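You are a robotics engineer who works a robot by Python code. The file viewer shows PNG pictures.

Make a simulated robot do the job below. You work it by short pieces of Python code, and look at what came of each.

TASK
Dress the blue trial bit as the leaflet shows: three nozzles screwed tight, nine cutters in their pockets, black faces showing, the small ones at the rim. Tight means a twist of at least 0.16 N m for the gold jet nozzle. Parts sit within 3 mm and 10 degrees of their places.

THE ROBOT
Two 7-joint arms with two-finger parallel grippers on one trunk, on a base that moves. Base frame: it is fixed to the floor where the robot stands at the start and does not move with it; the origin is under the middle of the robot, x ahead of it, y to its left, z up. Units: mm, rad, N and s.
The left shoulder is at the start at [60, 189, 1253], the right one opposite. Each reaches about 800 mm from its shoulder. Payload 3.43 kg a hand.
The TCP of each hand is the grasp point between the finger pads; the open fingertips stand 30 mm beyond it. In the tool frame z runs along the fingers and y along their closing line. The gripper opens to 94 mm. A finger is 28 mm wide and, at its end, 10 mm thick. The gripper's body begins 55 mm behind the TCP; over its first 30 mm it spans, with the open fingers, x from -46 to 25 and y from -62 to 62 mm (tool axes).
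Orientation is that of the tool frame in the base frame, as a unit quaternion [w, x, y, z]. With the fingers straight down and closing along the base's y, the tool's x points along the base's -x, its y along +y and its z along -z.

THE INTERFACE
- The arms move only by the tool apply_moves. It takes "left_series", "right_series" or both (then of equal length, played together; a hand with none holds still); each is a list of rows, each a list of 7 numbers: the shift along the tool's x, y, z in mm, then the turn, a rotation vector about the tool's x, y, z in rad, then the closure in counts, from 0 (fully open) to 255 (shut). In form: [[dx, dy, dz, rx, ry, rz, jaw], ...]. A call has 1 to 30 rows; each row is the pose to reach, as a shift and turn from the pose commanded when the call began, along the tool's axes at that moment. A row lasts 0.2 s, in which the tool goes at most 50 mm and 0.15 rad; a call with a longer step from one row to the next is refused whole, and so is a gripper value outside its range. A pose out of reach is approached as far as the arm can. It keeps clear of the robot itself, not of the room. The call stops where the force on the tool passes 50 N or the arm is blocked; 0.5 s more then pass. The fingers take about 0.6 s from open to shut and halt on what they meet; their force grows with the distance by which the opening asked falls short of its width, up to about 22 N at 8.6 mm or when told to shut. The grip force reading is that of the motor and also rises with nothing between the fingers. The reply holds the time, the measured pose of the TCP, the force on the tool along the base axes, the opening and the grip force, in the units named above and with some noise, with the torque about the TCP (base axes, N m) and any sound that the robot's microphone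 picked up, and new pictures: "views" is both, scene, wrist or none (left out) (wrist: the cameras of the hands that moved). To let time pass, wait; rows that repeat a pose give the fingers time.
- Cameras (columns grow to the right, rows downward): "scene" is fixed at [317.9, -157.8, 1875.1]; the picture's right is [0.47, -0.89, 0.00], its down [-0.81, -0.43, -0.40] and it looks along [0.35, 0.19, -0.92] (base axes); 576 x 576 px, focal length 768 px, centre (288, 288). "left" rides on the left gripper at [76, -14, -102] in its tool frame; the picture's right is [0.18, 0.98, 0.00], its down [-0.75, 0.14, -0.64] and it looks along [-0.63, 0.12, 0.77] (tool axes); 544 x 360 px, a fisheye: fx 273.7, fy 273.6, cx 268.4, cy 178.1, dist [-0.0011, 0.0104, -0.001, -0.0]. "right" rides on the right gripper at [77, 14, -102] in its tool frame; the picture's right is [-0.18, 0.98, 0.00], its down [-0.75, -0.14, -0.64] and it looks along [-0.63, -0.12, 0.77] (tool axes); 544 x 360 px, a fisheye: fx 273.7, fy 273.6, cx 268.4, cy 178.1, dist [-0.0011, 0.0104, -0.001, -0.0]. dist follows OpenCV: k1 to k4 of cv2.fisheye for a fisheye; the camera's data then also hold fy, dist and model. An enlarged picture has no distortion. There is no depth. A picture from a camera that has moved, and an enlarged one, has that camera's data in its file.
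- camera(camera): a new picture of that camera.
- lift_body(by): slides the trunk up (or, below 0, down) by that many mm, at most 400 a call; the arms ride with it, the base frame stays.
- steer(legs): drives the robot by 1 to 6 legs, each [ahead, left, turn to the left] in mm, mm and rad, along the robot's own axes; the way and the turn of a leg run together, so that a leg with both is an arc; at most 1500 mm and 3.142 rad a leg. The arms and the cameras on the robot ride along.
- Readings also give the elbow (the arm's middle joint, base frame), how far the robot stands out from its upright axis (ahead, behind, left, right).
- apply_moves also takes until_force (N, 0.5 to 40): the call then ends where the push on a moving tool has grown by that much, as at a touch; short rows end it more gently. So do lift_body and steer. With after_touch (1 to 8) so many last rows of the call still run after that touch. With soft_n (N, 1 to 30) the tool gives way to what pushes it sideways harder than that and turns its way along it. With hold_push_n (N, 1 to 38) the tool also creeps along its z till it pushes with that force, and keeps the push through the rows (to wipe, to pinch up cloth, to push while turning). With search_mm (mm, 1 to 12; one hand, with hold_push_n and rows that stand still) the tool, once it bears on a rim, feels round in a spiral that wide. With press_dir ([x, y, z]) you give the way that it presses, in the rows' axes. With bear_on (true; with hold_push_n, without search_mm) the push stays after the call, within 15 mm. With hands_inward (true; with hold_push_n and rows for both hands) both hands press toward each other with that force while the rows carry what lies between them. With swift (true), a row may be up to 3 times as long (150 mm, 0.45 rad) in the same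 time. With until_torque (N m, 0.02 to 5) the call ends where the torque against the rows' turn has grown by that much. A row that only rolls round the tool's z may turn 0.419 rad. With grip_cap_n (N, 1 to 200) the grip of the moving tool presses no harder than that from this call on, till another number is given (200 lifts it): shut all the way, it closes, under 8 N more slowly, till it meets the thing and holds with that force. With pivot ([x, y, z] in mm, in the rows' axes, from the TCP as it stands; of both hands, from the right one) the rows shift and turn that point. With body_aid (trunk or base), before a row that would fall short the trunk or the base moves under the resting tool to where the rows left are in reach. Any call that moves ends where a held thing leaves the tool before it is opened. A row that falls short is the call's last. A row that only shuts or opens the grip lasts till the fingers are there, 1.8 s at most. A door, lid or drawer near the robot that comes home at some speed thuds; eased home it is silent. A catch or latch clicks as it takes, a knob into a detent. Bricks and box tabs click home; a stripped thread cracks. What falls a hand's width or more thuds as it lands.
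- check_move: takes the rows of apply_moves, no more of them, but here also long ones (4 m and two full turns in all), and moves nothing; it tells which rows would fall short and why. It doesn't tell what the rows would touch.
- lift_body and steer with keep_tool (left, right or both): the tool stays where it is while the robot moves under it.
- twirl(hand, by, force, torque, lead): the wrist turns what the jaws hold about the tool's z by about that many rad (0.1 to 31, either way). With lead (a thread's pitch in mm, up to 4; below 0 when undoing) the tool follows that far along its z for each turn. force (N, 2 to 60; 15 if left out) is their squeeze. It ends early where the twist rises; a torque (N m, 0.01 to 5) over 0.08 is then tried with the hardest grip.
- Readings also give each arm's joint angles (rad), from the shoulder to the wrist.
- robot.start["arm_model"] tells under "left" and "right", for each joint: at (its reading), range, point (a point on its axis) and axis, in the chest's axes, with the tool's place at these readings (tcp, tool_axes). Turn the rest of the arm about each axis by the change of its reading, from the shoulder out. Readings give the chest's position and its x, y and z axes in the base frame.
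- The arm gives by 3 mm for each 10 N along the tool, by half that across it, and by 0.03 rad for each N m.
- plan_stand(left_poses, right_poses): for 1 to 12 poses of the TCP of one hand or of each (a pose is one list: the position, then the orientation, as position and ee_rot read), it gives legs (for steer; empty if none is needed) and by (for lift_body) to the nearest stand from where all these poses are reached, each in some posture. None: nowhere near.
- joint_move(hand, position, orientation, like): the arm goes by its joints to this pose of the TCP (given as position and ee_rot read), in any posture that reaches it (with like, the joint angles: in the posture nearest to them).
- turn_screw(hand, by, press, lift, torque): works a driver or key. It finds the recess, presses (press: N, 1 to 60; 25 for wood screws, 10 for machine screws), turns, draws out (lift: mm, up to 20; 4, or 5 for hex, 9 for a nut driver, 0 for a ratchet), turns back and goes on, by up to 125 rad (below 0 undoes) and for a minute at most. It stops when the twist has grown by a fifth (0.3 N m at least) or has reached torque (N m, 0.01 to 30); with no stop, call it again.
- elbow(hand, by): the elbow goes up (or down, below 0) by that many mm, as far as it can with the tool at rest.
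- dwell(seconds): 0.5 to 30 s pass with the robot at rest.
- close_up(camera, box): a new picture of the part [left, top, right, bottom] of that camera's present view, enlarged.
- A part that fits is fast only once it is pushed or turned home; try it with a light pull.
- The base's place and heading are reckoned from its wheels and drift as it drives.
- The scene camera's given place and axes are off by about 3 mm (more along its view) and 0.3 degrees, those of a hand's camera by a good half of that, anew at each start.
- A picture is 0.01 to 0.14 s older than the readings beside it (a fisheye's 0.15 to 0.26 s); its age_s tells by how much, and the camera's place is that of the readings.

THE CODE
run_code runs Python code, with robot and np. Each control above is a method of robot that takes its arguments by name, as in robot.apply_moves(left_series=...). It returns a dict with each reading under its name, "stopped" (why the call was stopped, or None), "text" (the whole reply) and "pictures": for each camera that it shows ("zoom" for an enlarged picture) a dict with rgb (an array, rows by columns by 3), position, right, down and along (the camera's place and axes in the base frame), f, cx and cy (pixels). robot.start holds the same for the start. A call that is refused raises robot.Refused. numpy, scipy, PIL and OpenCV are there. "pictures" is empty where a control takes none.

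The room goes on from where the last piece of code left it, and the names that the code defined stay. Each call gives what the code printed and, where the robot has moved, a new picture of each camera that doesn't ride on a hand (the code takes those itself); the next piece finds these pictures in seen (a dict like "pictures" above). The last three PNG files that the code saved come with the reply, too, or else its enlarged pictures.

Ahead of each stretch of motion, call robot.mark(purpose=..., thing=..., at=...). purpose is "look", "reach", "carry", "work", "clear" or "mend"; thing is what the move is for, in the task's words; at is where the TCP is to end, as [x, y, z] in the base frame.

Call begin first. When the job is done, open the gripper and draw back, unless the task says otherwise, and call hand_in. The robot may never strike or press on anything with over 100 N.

Request:
begin()

```text
The code runs in /workdir/runs/start0.
time_s: 0.0
left_position: [403.5, 92.9, 1164.3]
left_ee_rot: [-0.001, 0.0, 1.0, 0.0]
left_wrist_force: [0.1, 1.6, 0.1]
left_wrist_torque: [0.04, 0.02, -0.02]
left_width: 93.9
left_gripper_force: 0.0
left_joint angles: [-0.272, 0.222, 0.244, 1.876, 0.0, 0.801, 0.272]
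left_elbow: [191.9, 153.4, 1532.3]
right_position: [310.6, -162.3, 1186.3]
right_ee_rot: [-0.001, 0.0, 1.0, 0.0]
right_wrist_force: [-0.6, 0.3, 0.0]
right_wrist_torque: [0.02, -0.02, 0.01]
right_width: 94.1
right_gripper_force: 0.1
right_joint angles: [-0.105, -0.091, 0.209, 2.264, 0.0, 0.761, 0.105]
right_elbow: [97.4, -186.2, 1563.7]
trunk travel left (down, up): [-825.0, 165.0]
robot x, y, heading: [-1.2, 1.7, 0.003]
stands out: [453.0, 230.0, 269.0, 261.0]
chest position: [2.3, -0.7, 1252.1]
chest axes: [[1.0, 0.0, -0.0009], [0.0, 1.0, 0.0002], [0.0009, -0.0002, 1.0]]
at 0 s; pictures: scene
```

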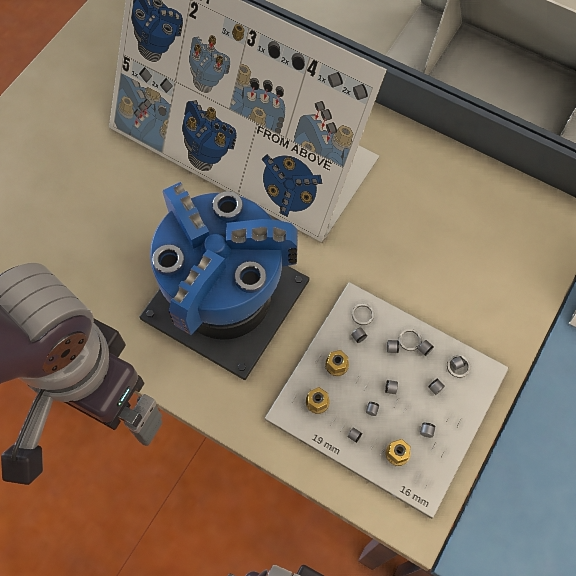

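```python
from PIL import Image
import json
def save(p,name,scale=1):
    im=Image.fromarray(np.asarray(p['rgb']).astype(np.uint8))
    if scale!=1: im=im.resize((int(im.width*scale),int(im.height*scale)),Image.LANCZOS)
    im.save(name)
print(robot.start.keys())
print(robot.start['arm_model'])
s=robot.start['pictures']['scene']
print({k:v for k,v in s.items() if k!='rgb'})
z1=robot.close_up(camera='scene',box=[100,0,260,160])['pictures']['zoom']
z2=robot.close_up(camera='scene',box=[220,20,390,190])['pictures']['zoom']
z3=robot.close_up(camera='scene',box=[170,90,350,270])['pictures']['zoom']
print(z1['rgb'].shape)
save(z1,'a1.png');save(z2,'a2.png');save(z3,'a3.png')
```

```text
dict_keys(['stopped', 'text', 'time_s', 'left_position', 'left_ee_rot', 'left_wrist_force', 'left_wrist_torque', 'left_width', 'left_gripper_force', 'left_joint angles', 'left_elbow', 'right_position', 'right_ee_rot', 'right_wrist_force', 'right_wrist_torque', 'right_width', 'right_gripper_force', 'right_joint angles', 'right_elbow', 'trunk travel left (down, up)', 'robot x, y, heading', 'stands out', 'chest position', 'chest axes', 'pictures', 'arm_model'])
{'left': {'at': [-0.27262, 0.22131, 0.24435, 1.87553, 0.0, 0.80058, 0.27262], 'range': [[-2.25147, 2.25147], [-0.31416, 2.70526], [-0.45379, 1.65806], [0.03491, 2.56563], [-2.86234, 2.86234], [-2.00713, 0.95993], [-3.00197, 3.00197]], 'point': [[58.9, 189.1, -99.6], [58.8, 189.1, 0.4], [92.2, 179.7, 155.3], [190.6, 152.2, 281.7], [273.7, 129.0, 246.4], [401.0, 93.4, 118.5], [401.0, 93.4, 48.5]], 'axis': [[-0.0009, 0.0002, 1.0], [0.2693, 0.9631, 0.0001], [0.2693, 0.9631, 0.0001], [0.2693, 0.9631, 0.0001], [-0.6918, 0.1934, 0.6957], [0.2693, 0.9631, 0.0001], [-0.0008, 0.0002, 1.0]], 'slides': [False, False, False, False, False, False, False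], 'tcp': [401.1, 93.4, -86.5], 'tool_axes': [[-1.0, 0.0001, -0.0008], [0.0001, 1.0, -0.0002], [0.0008, -0.0002, -1.0]]}, 'right': {'at': [-0.1042, -0.09128, 0.20926, 2.26299, 0.0, 0.76061, 0.1042], 'range': [[-2.25147, 2.25147], [-0.31416, 2.70526], [-0.45379, 1.65806], [0.03491, 2.56563], [-2.86234, 2.86234], [-2.00713, 0.95993], [-3.00197, 3.00197]], 'point': [[58.9, -188.6, -99.5], [58.8, -188.6, 0.5], [44.3, -190.1, 158.6], [97.0, -184.5, 312.2], [181.3, -175.7, 273.5], [307.6, -162.5, 140.4], [307.6, -162.5, 70.4]], 'axis': [[0.0009, -0.0002, -1.0], [-0.1041, 0.9946, -0.0003], [-0.1041, 0.9946, -0.0003], [-0.1041, 0.9946, -0.0003], [0.6863, 0.0716, -0.7237], [-0.1041, 0.9946, -0.0003], [0.0009, -0.0002, -1.0]], 'slides': [False, False, False, False, False, False, False], 'tcp': [307.8, -162.6, -64.6], 'tool_axes': [[-1.0, 0.0, -0.0009], [0.0, 1.0, -0.0002], [0.0009, -0.0002, -1.0]]}}
{'position': array([ 317.9, -157.8, 1875.1]), 'right': array([ 0.4655, -0.885 ,  0.    ]), 'down': array([-0.8119, -0.4271, -0.398 ]), 'along': array([ 0.3523,  0.1853, -0.9174]), 'f': 767.8, 'cx': 288.0, 'cy': 288.0, 'age_s': 0.111}
(576, 576, 3)
at 0 s; pictures: a1.png, a2.png, a3.png
```

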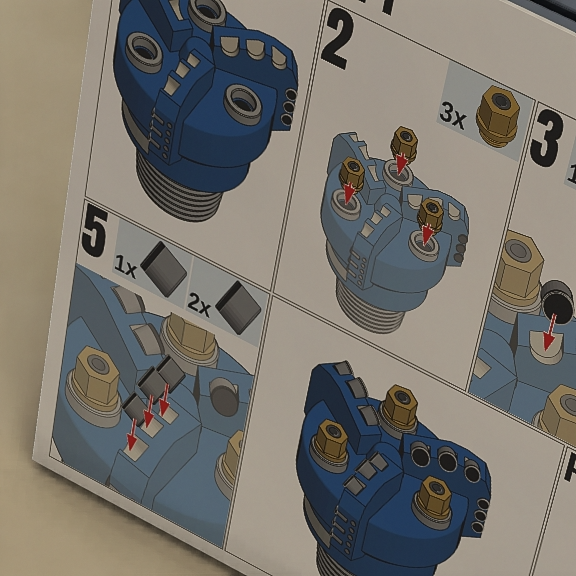

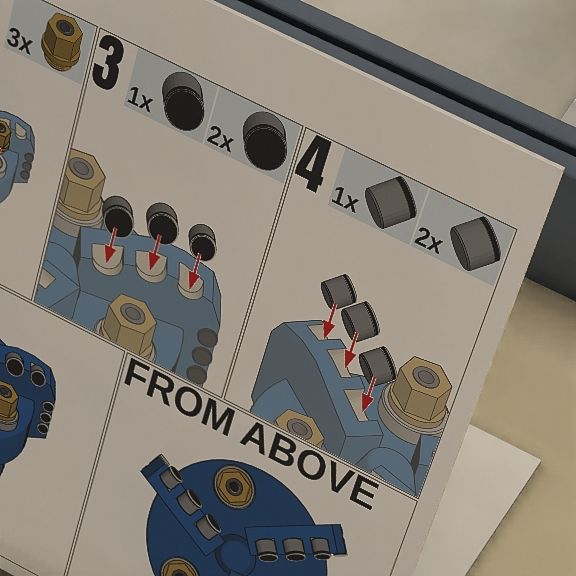

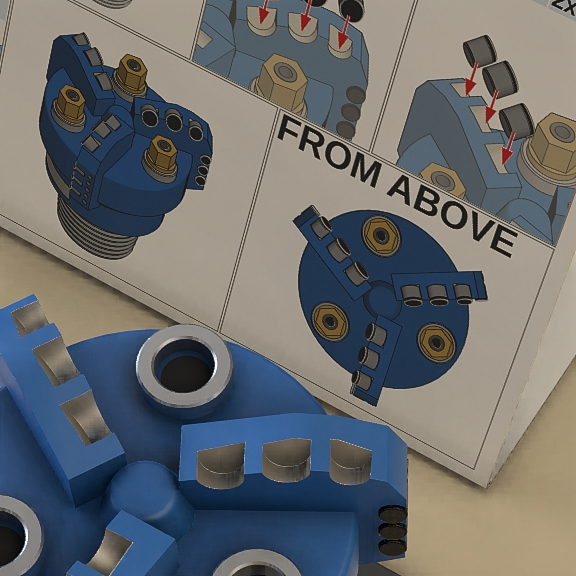

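```python
z1=robot.close_up(camera='scene',box=[135,170,315,350])['pictures']['zoom']
z2=robot.close_up(camera='scene',box=[295,285,485,475])['pictures']['zoom']
z3=robot.close_up(camera='scene',box=[245,135,341,231])['pictures']['zoom']
print({k:v for k,v in z1.items() if k!='rgb'})
save(z1,'a1.png',1.6);save(z2,'a2.png',1.6);save(z3,'a3.png',1.5)
```

```text
{'position': array([ 317.9, -157.8, 1875.1]), 'right': array([ 0.4655, -0.885 ,  0.    ]), 'down': array([-0.8119, -0.4271, -0.398 ]), 'along': array([ 0.3523,  0.1853, -0.9174]), 'f': 2456.9, 'cx': 489.6, 'cy': 377.6, 'age_s': 0.111}
at 0 s; pictures: a1.png, a2.png, a3.png
```

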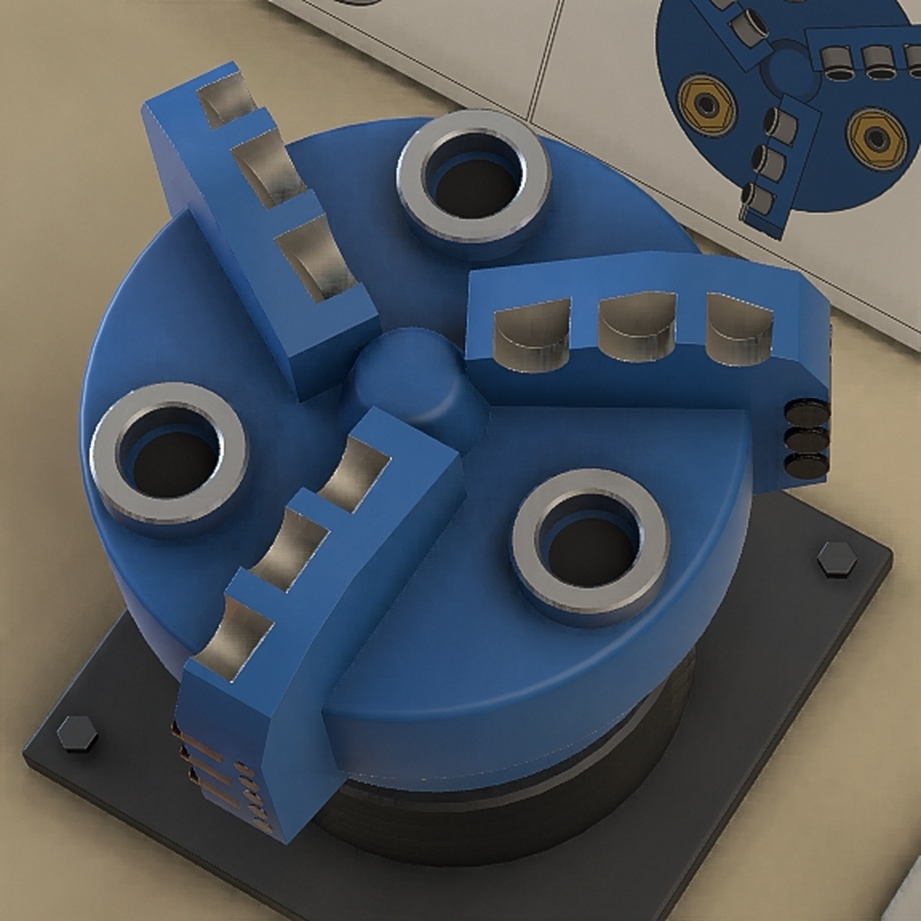

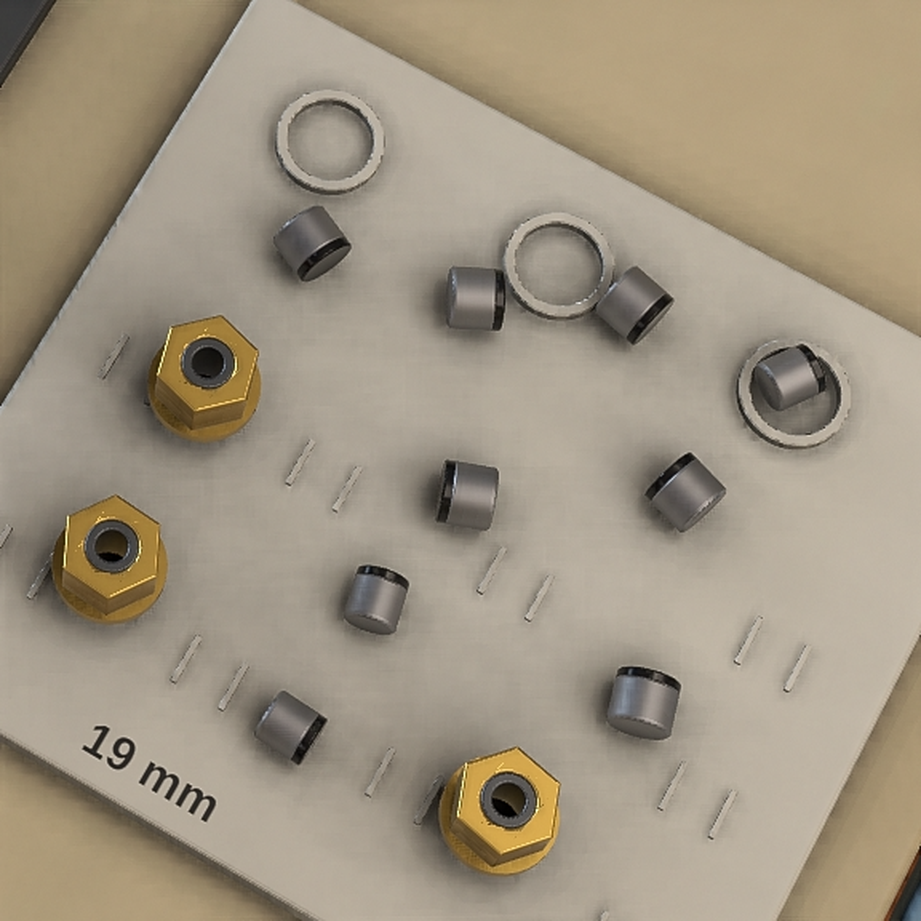

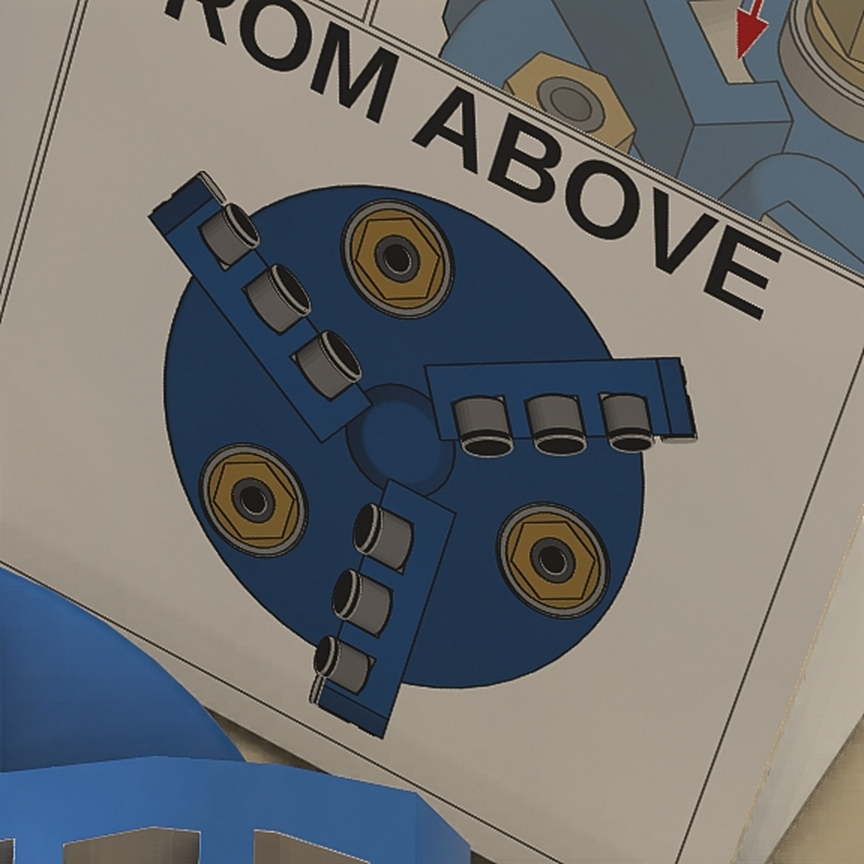

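```python
L0=robot.camera(camera='left')['pictures']['left']
R0=robot.camera(camera='right')['pictures']['right']
S0=robot.camera(camera='scene')['pictures']['scene']
for p in (L0,R0): print({k:v for k,v in p.items() if k!='rgb'})
save(L0,'a1.png',2);save(R0,'a2.png',2);save(S0,'a3.png',2)
```

```text
{'position': array([ 325.9,   79.1, 1268. ]), 'right': array([-0.1845,  0.9828,  0.0014]), 'down': array([0.7544, 0.1406, 0.6412]), 'along': array([ 0.63  ,  0.1193, -0.7674]), 'f': 273.7, 'cx': 268.4, 'cy': 178.1, 'fy': 273.6, 'dist': array([-0.0011,  0.0104, -0.001 , -0.    ]), 'model': 'fisheye', 'age_s': 0.202}
{'position': array([ 233.9, -149. , 1289.2]), 'right': array([ 0.1843,  0.9829, -0.001 ]), 'down': array([ 0.7544, -0.1409,  0.6411]), 'along': array([ 0.63  , -0.1189, -0.7674]), 'f': 273.7, 'cx': 268.4, 'cy': 178.1, 'fy': 273.6, 'dist': array([-0.0011,  0.0104, -0.001 , -0.    ]), 'model': 'fisheye', 'age_s': 0.238}
at 0 s; pictures: a1.png, a2.png, a3.png
```

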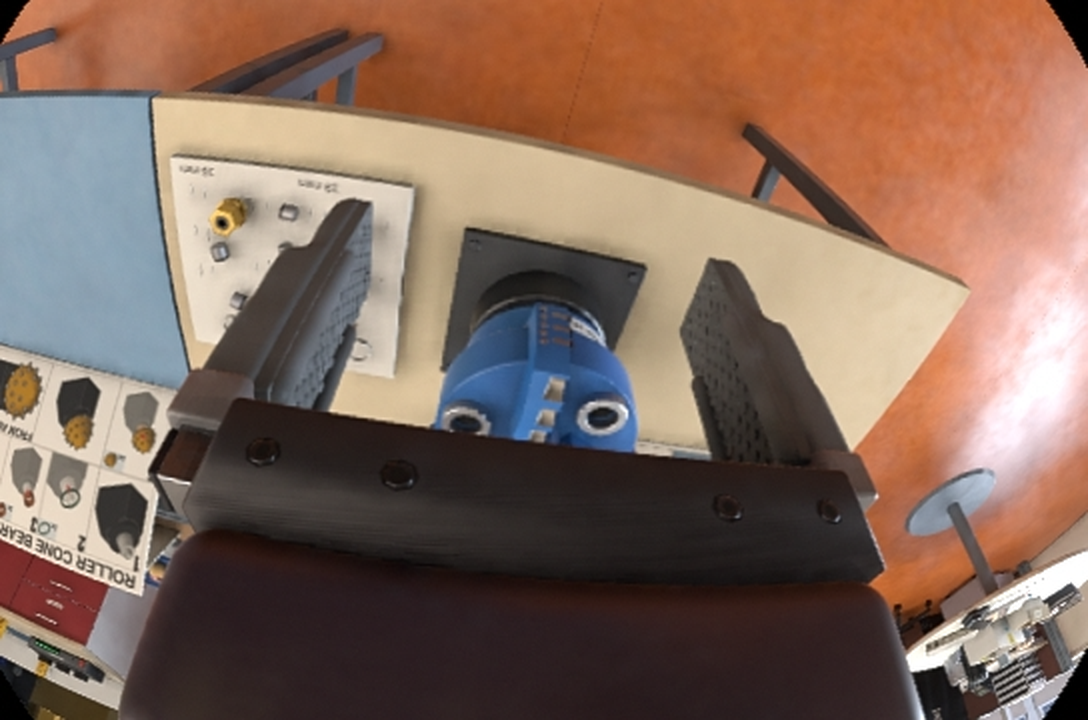

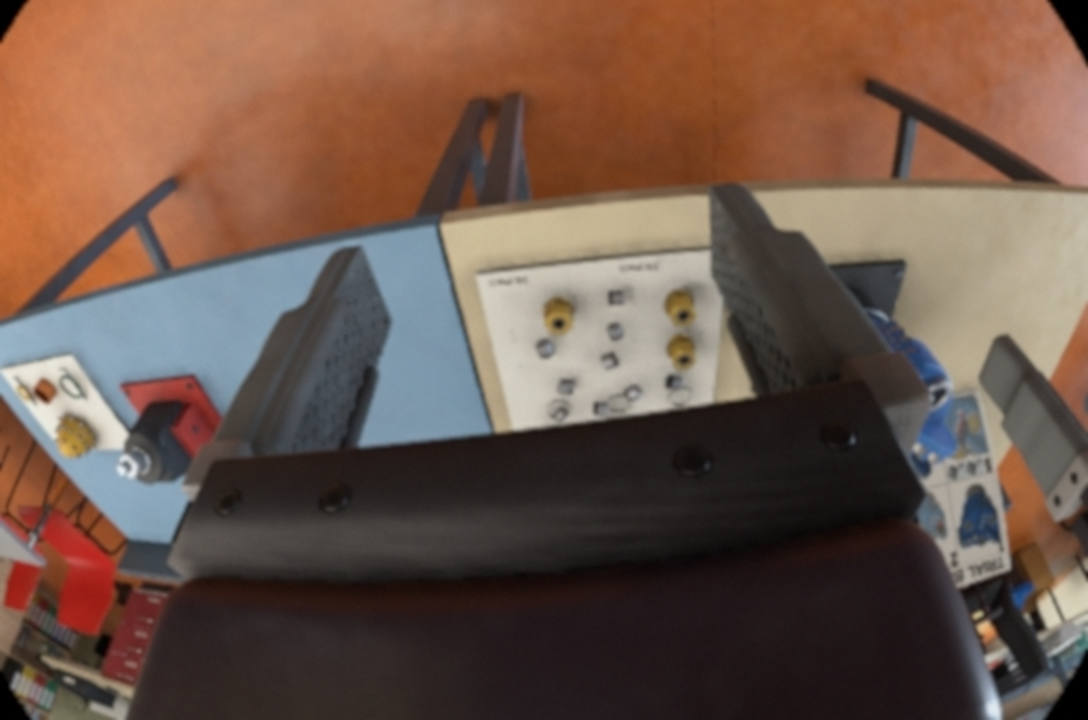

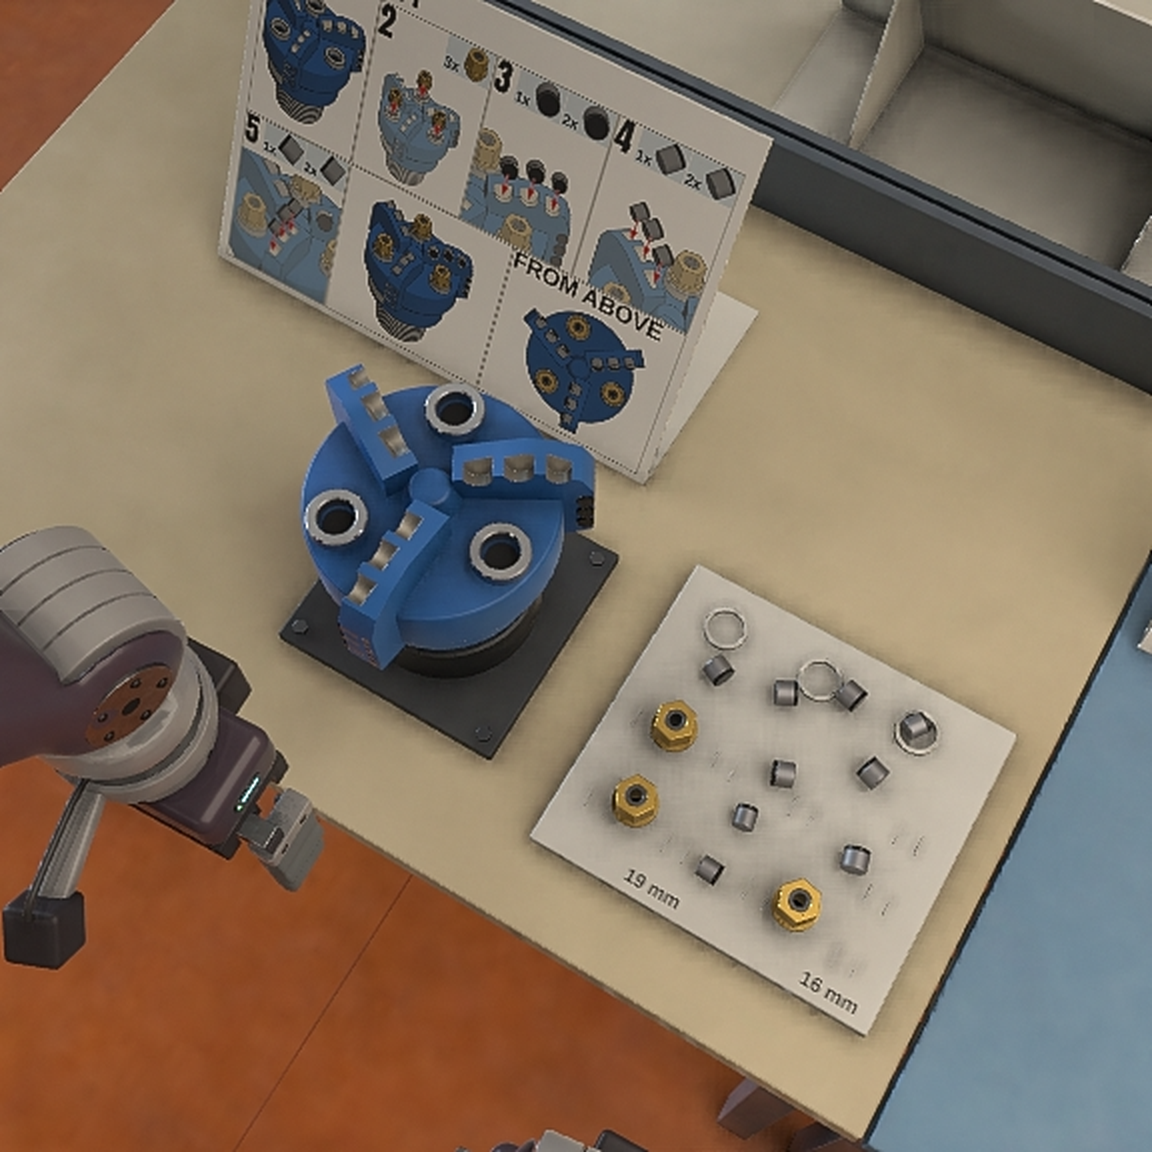

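```python
import cv2
from scipy.spatial.transform import Rotation as Rot
from scipy.optimize import least_squares
def ray(p,u,v):
    x=(u-p['cx'])/p['f']; y=(v-p['cy'])/p.get('fy',p['f'])
    if p.get('model')=='fisheye':
        td=np.hypot(x,y); k=p['dist']; t=td
        for _ in range(20):
            t=td/(1+k[0]*t**2+k[1]*t**4+k[2]*t**6+k[3]*t**8)
        d=np.array([x/td*np.sin(t),y/td*np.sin(t),np.cos(t)]) if td>1e-9 else np.array([0,0,1.])
    else: d=np.array([x,y,1.])
    d=d[0]*np.array(p['right'])+d[1]*np.array(p['down'])+d[2]*np.array(p['along'])
    return np.array(p['position'],float), d/np.linalg.norm(d)
def proj(p,X):
    X=np.asarray(X,float); D=X-np.array(p['position'])
    x=D@np.array(p['right']); y=D@np.array(p['down']); z=D@np.array(p['along'])
    if p.get('model')=='fisheye':
        r=np.hypot(x,y); t=np.arctan2(r,z); k=p['dist']
        td=t*(1+k[0]*t**2+k[1]*t**4+k[2]*t**6+k[3]*t**8)
        return np.stack([p['cx']+p['f']*td*x/r, p['cy']+p['fy']*td*y/r],-1)
    return np.stack([p['cx']+p['f']*x/z, p['cy']+p.get('fy',p['f'])*y/z],-1)
def onz(p,u,v,z):
    o,d=ray(p,u,v); return o+d*(z-o[2])/d[2]
def tri(*obs):
    A=np.zeros((3,3));b=np.zeros(3);rs=[]
    for p,u,v in obs:
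        o,d=ray(p,u,v);M=np.eye(3)-np.outer(d,d);A+=M;b+=M@o;rs.append((o,M))
    X=np.linalg.solve(A,b)
    return X,[float(np.round(np.linalg.norm(M@(X-o)),2)) for o,M in rs]
def zoom(cam,box): return robot.close_up(camera=cam,box=[int(b) for b in box])['pictures']['zoom']
def meta(p): return {k:v for k,v in p.items() if k!='rgb'}
np.set_printoptions(precision=2,suppress=True,linewidth=160)
Lb=zoom('left',[205,105,335,235]); Lt=zoom('left',[75,65,215,205]); Rt=zoom('right',[230,110,370,220])
for p in (Lb,Lt,Rt): print(meta(p),p['rgb'].shape)
save(Lb,'a1.png',2);save(Lt,'a2.png',2);save(Rt,'a3.png',2)
```

```text
{'position': array([ 325.9,   79.1, 1268. ]), 'right': array([-0.18,  0.98,  0.  ]), 'down': array([0.75, 0.14, 0.64]), 'along': array([ 0.63,  0.12, -0.77]), 'f': 1096.4, 'cx': 264.8, 'cy': 306.9, 'age_s': 0.202} (544, 544, 3)
{'position': array([ 325.9,   79.1, 1268. ]), 'right': array([-0.18,  0.98,  0.  ]), 'down': array([0.75, 0.14, 0.64]), 'along': array([ 0.63,  0.12, -0.77]), 'f': 757.0, 'cx': 694.1, 'cy': 429.9, 'age_s': 0.202} (544, 544, 3)
{'position': array([ 233.9, -149. , 1289.2]), 'right': array([ 0.18,  0.98, -0.  ]), 'down': array([ 0.75, -0.14,  0.64]), 'along': array([ 0.63, -0.12, -0.77]), 'f': 1003.2, 'cx': 144.6, 'cy': 324.4, 'age_s': 0.238} (544, 544, 3)
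at 0 s; pictures: a1.png, a2.png, a3.png
```

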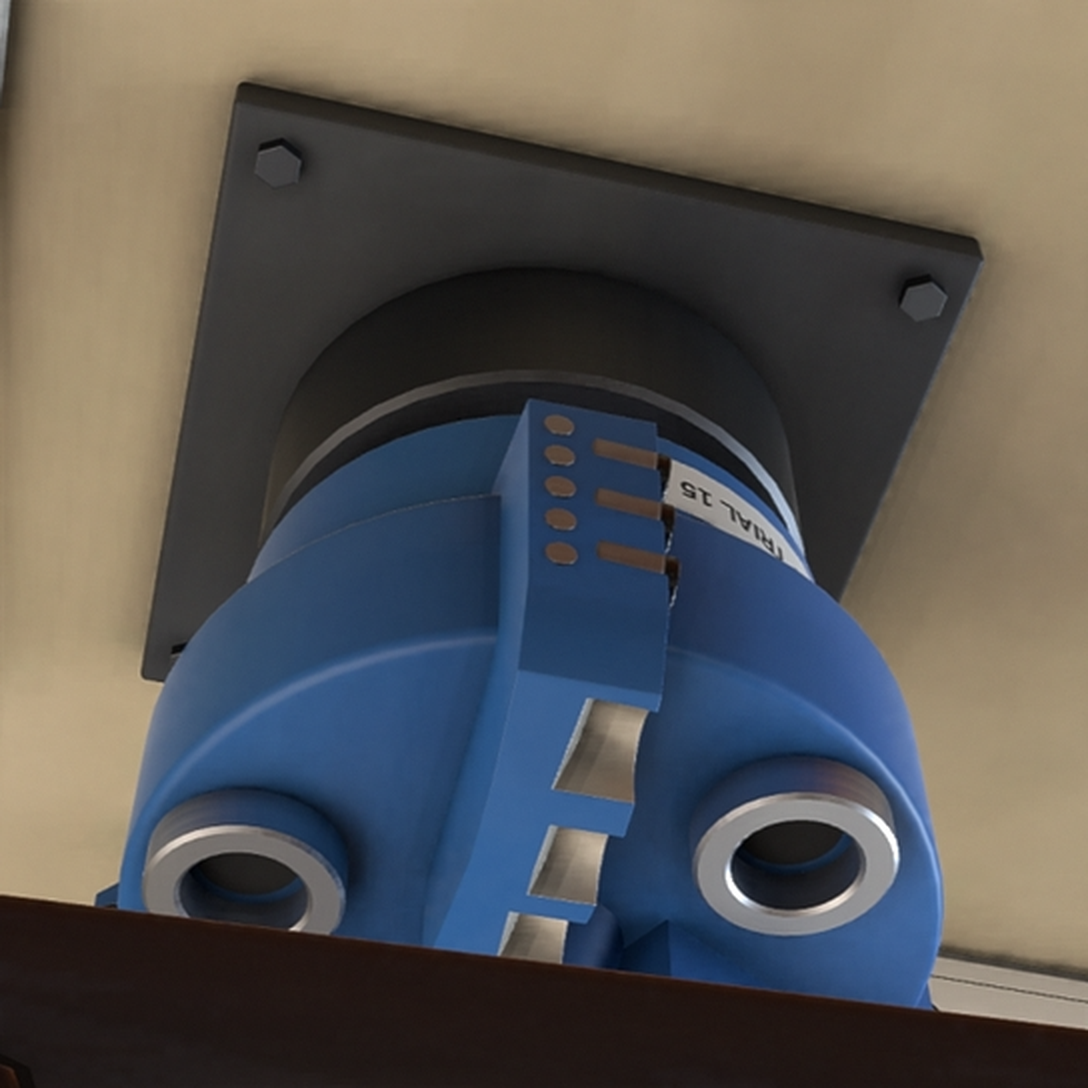

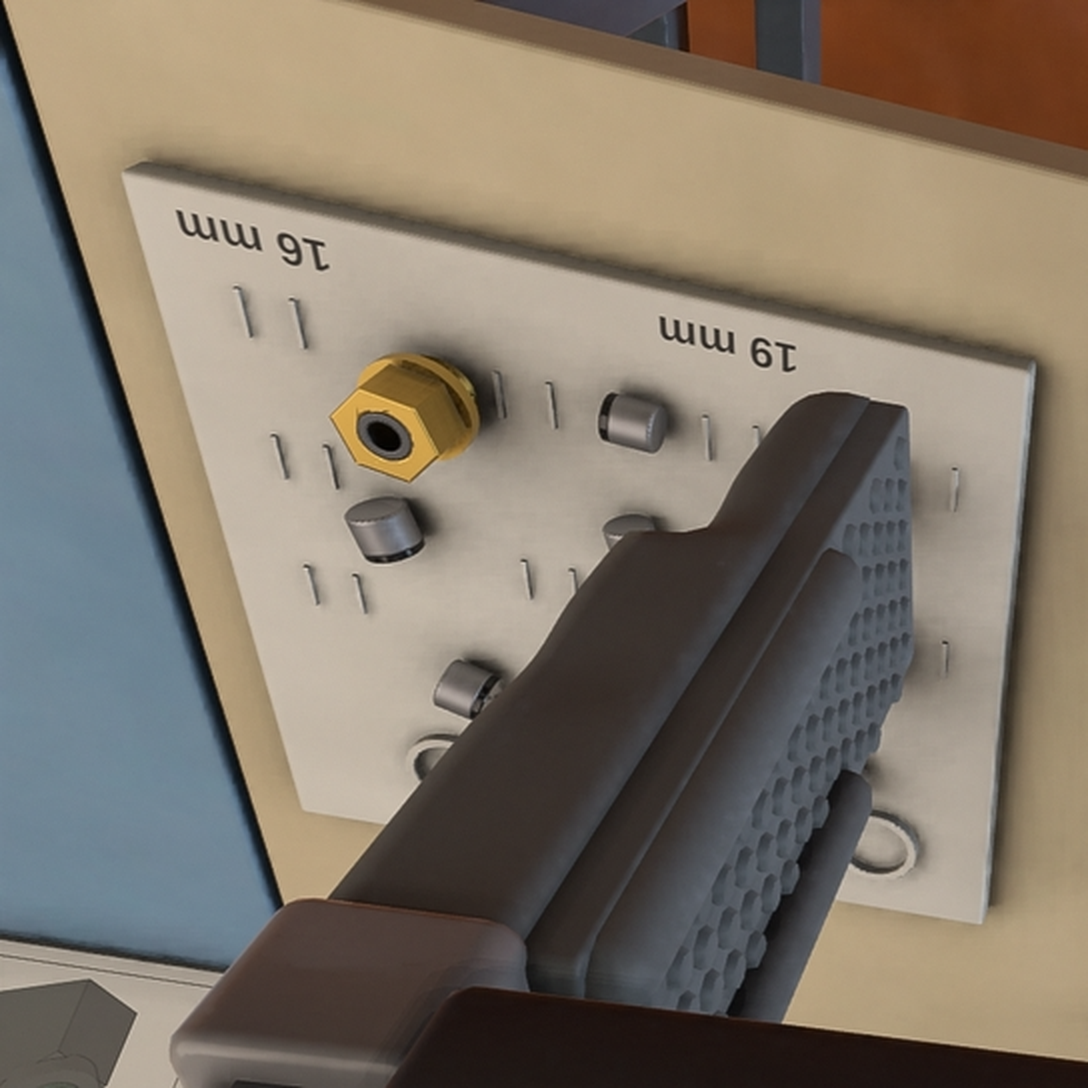

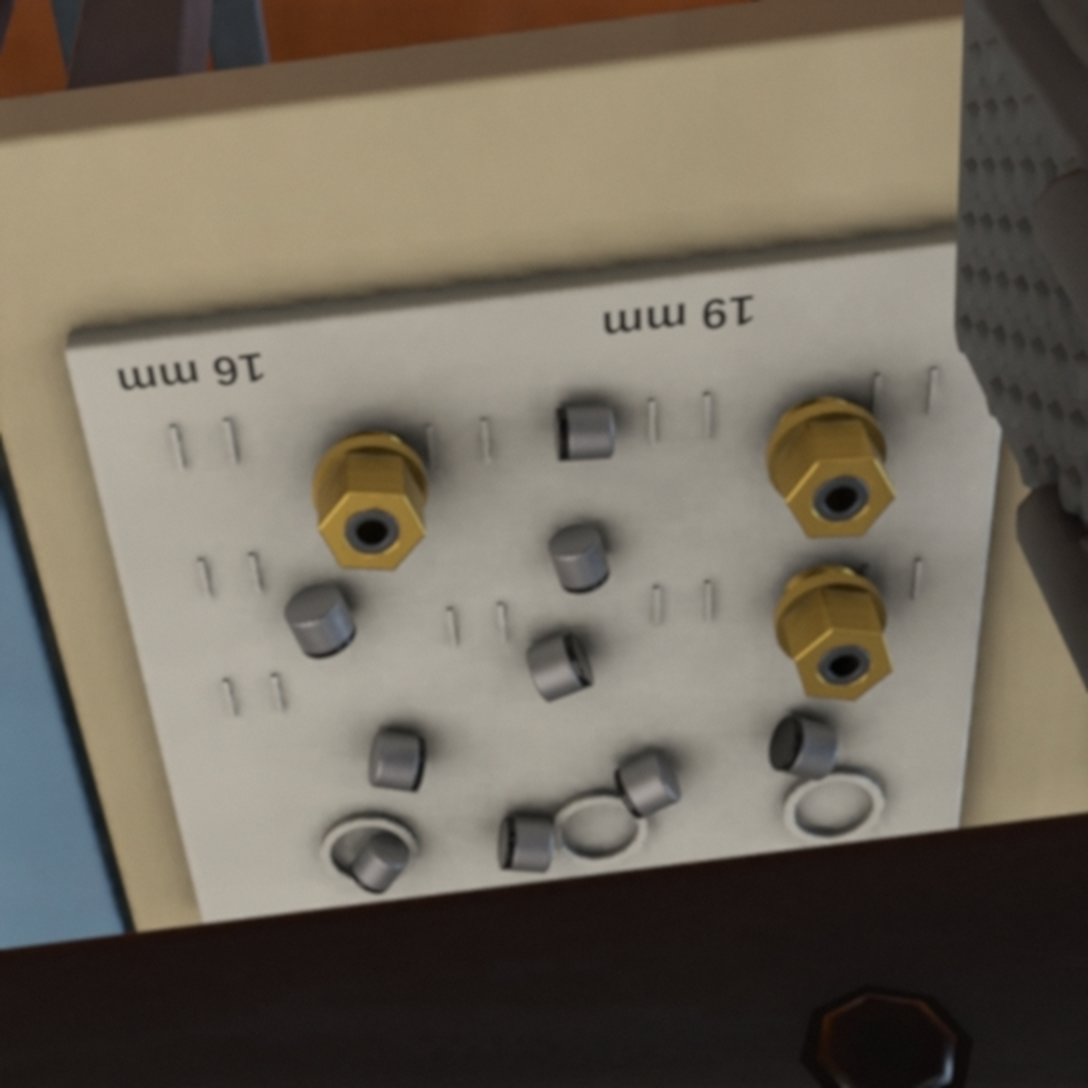

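```python
T1=zoom('scene',[340,295,436,391]); T2=zoom('scene',[400,320,496,416]); T3=zoom('scene',[340,380,444,484]); T4=zoom('scene',[295,335,391,431])
save(T1,'a1.png',2);save(T2,'a2.png',2);save(T3,'a3.png',2)
```

```text
at 0 s; pictures: a1.png, a2.png, a3.png
```

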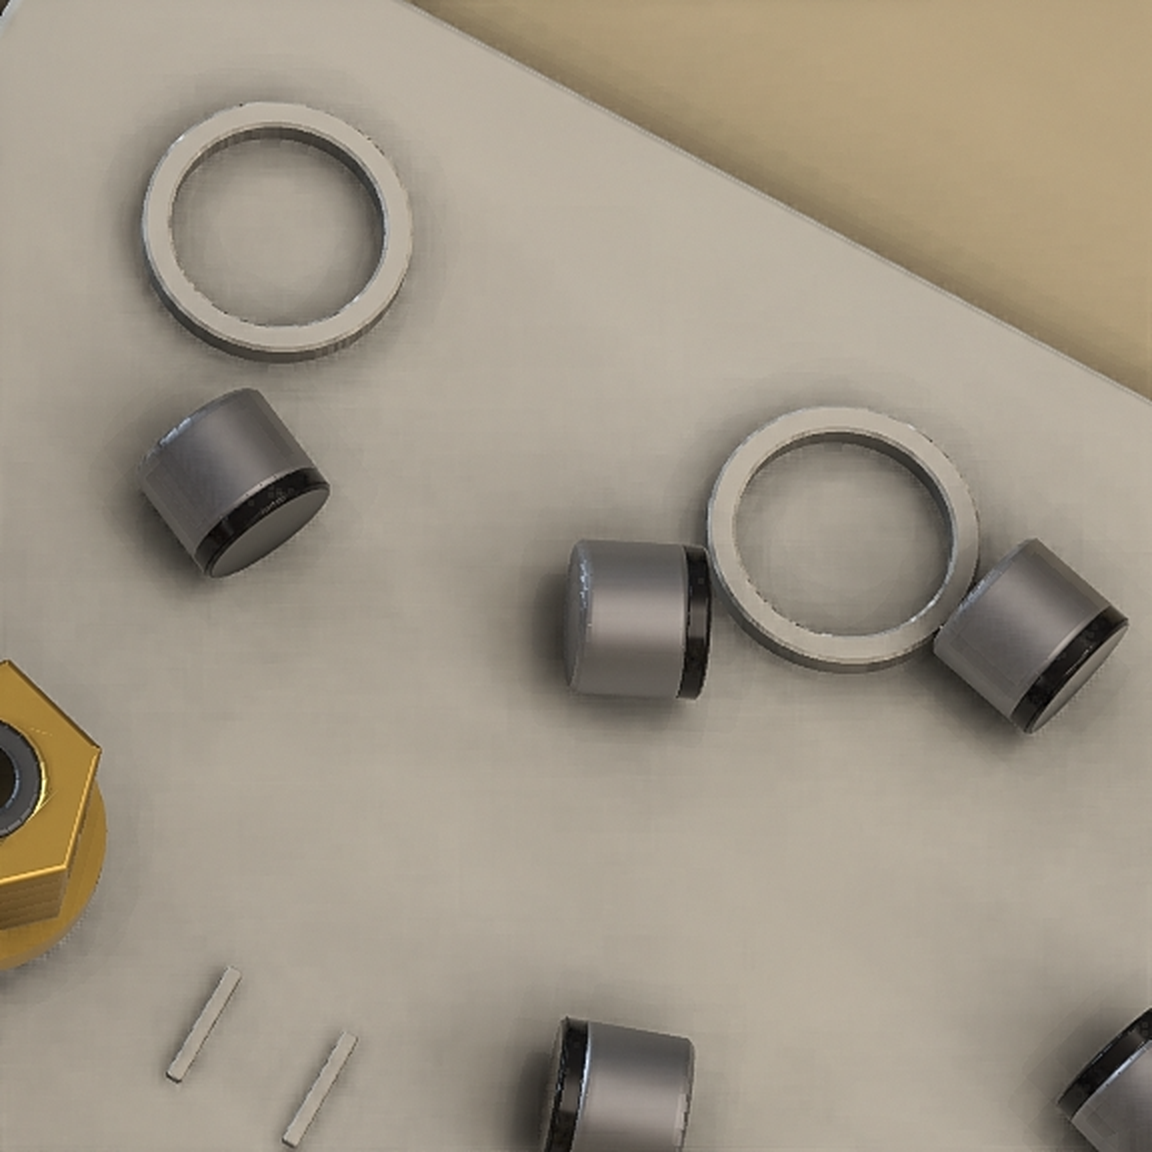

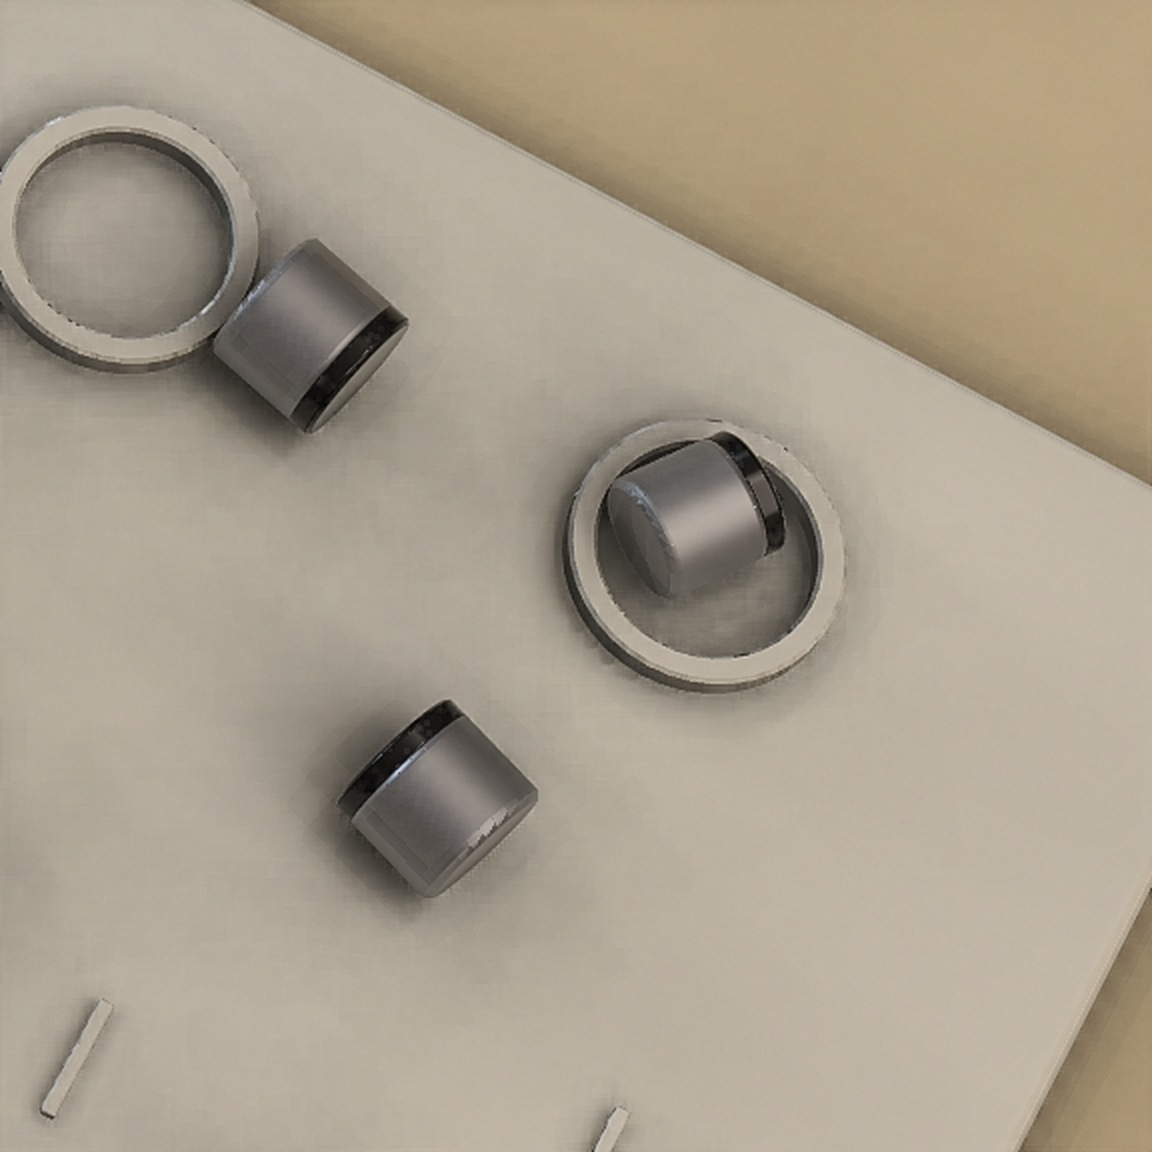

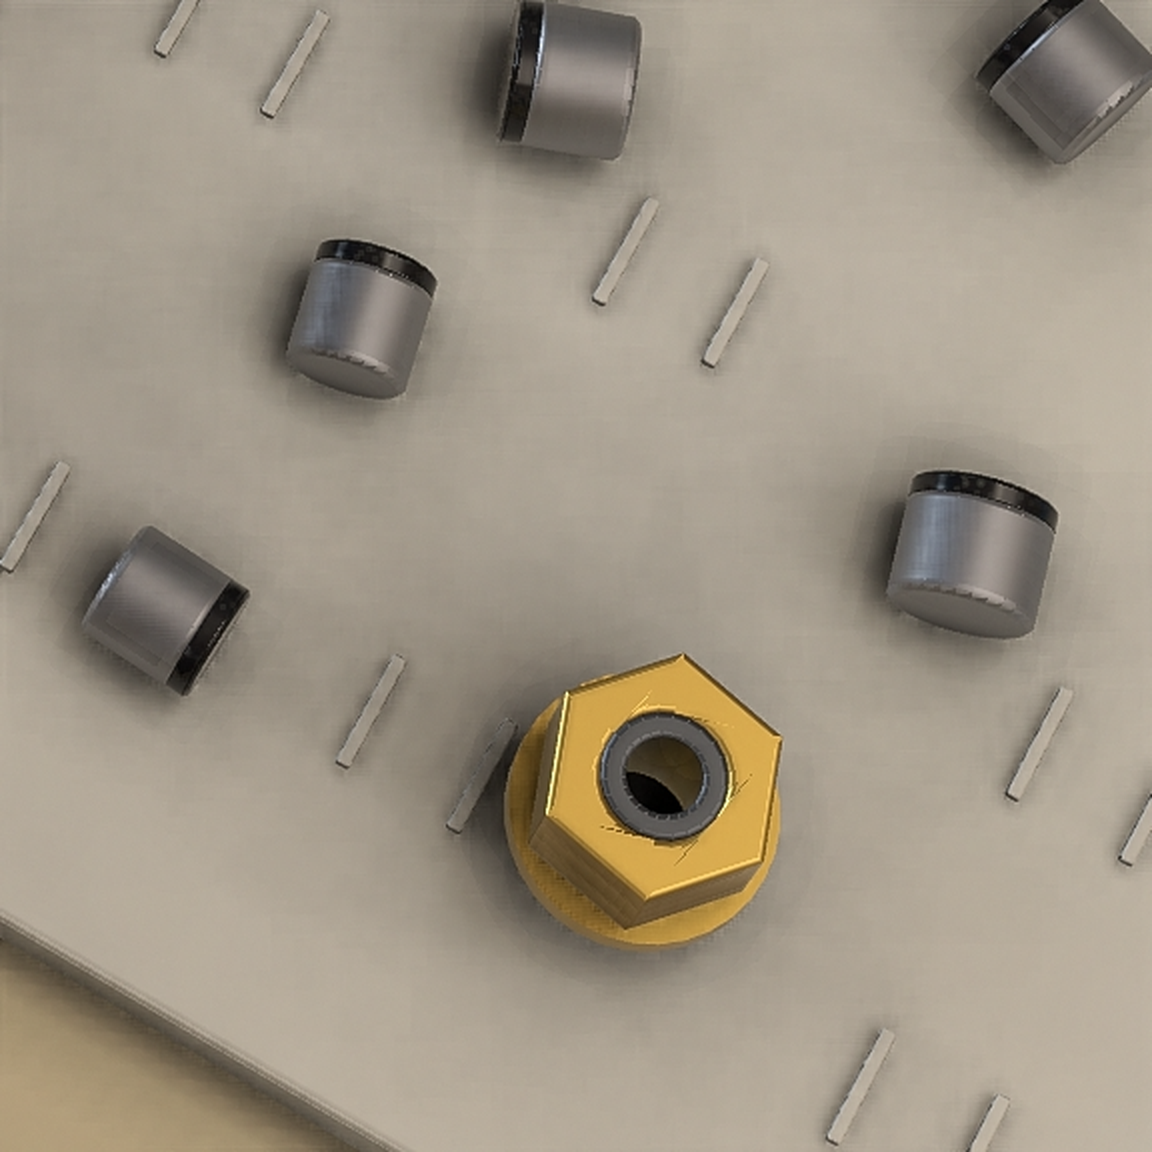

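```python
B0=zoom('scene',[135,170,315,350])
def o(p,u,v,s=2): return (p,u/s,v/s)
print('tray NR',tri(o(S0,866,1031),o(Lt,124,172),o(Rt,67,350)))
print('tray NL',tri(o(S0,531,832),o(Lt,1035,363)))
print('tray FL',tri(o(S0,699,566),o(Lt,985,922)))
print('tray FR',tri(o(S0,1016,738),o(Lt,303,808)))
print('noz3 top',tri(o(T3,665,776),o(Lt,383,435),o(Rt,371,531)))
print('noz3 top SL',tri(o(T3,665,776),o(Lt,383,435)),tri(o(T3,665,776),o(Rt,371,531)),tri(o(Lt,383,435),o(Rt,371,531)))
print('rib',tri(o(T3,400,657),o(Lt,552,428),o(Rt,488,461)))
print('port left',tri(o(B0,169,453,1.6),o(Lb,796,863)))
print('port right',tri(o(B0,590,541,1.6),o(Lb,244,893)))
print('bolt',tri(o(B0,76,733,1.6),o(Lb,923,302)))
print('blade corner',tri(o(B0,272,720,1.6),o(Lb,519,669)),tri(o(B0,178,690,1.6),o(Lb,662,694)))
B1=zoom('scene',[145,235,241,331]);B2=zoom('scene',[208,190,304,286]);B3=zoom('scene',[150,170,246,266])
save(B1,'a1.png',2);save(B2,'a2.png',2);save(B3,'a3.png',2)
```

```text
tray NR (array([ 528.49, -272.08,  780.19]), [0.63, 0.88, 1.43])
tray NL (array([546.32,  -0.54, 764.15]), [1.42, 1.42])
tray FL (array([794.36, -14.12, 776.12]), [3.37, 3.37])
tray FR (array([ 776.34, -285.28,  781.55]), [2.9, 2.9])
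noz3 top (array([ 580.94, -191.91,  818.95]), [1.82, 0.94, 1.72])
noz3 top SL (array([ 581.62, -193.17,  817.82]), [1.08, 1.08]) (array([ 580.72, -191.97,  818.27]), [1.71, 1.71]) (array([ 579.84, -190.28,  821.1 ]), [0.85, 0.85])
rib (array([ 587.31, -156.23,  784.47]), [2.07, 1.16, 2.32])
port left (array([633.93, 190.11, 958.65]), [2.3, 2.3])
port right (array([663.52,  81.45, 958.  ]), [2.02, 2.02])
bolt (array([602.62, 232.95, 781.73]), [2.2, 2.2])
blade corner (array([577.99, 123.1 , 975.26]), [2.1, 2.1]) (array([571.79, 146.19, 983.41]), [3.19, 3.19])
at 0 s; pictures: a1.png, a2.png, a3.png
```

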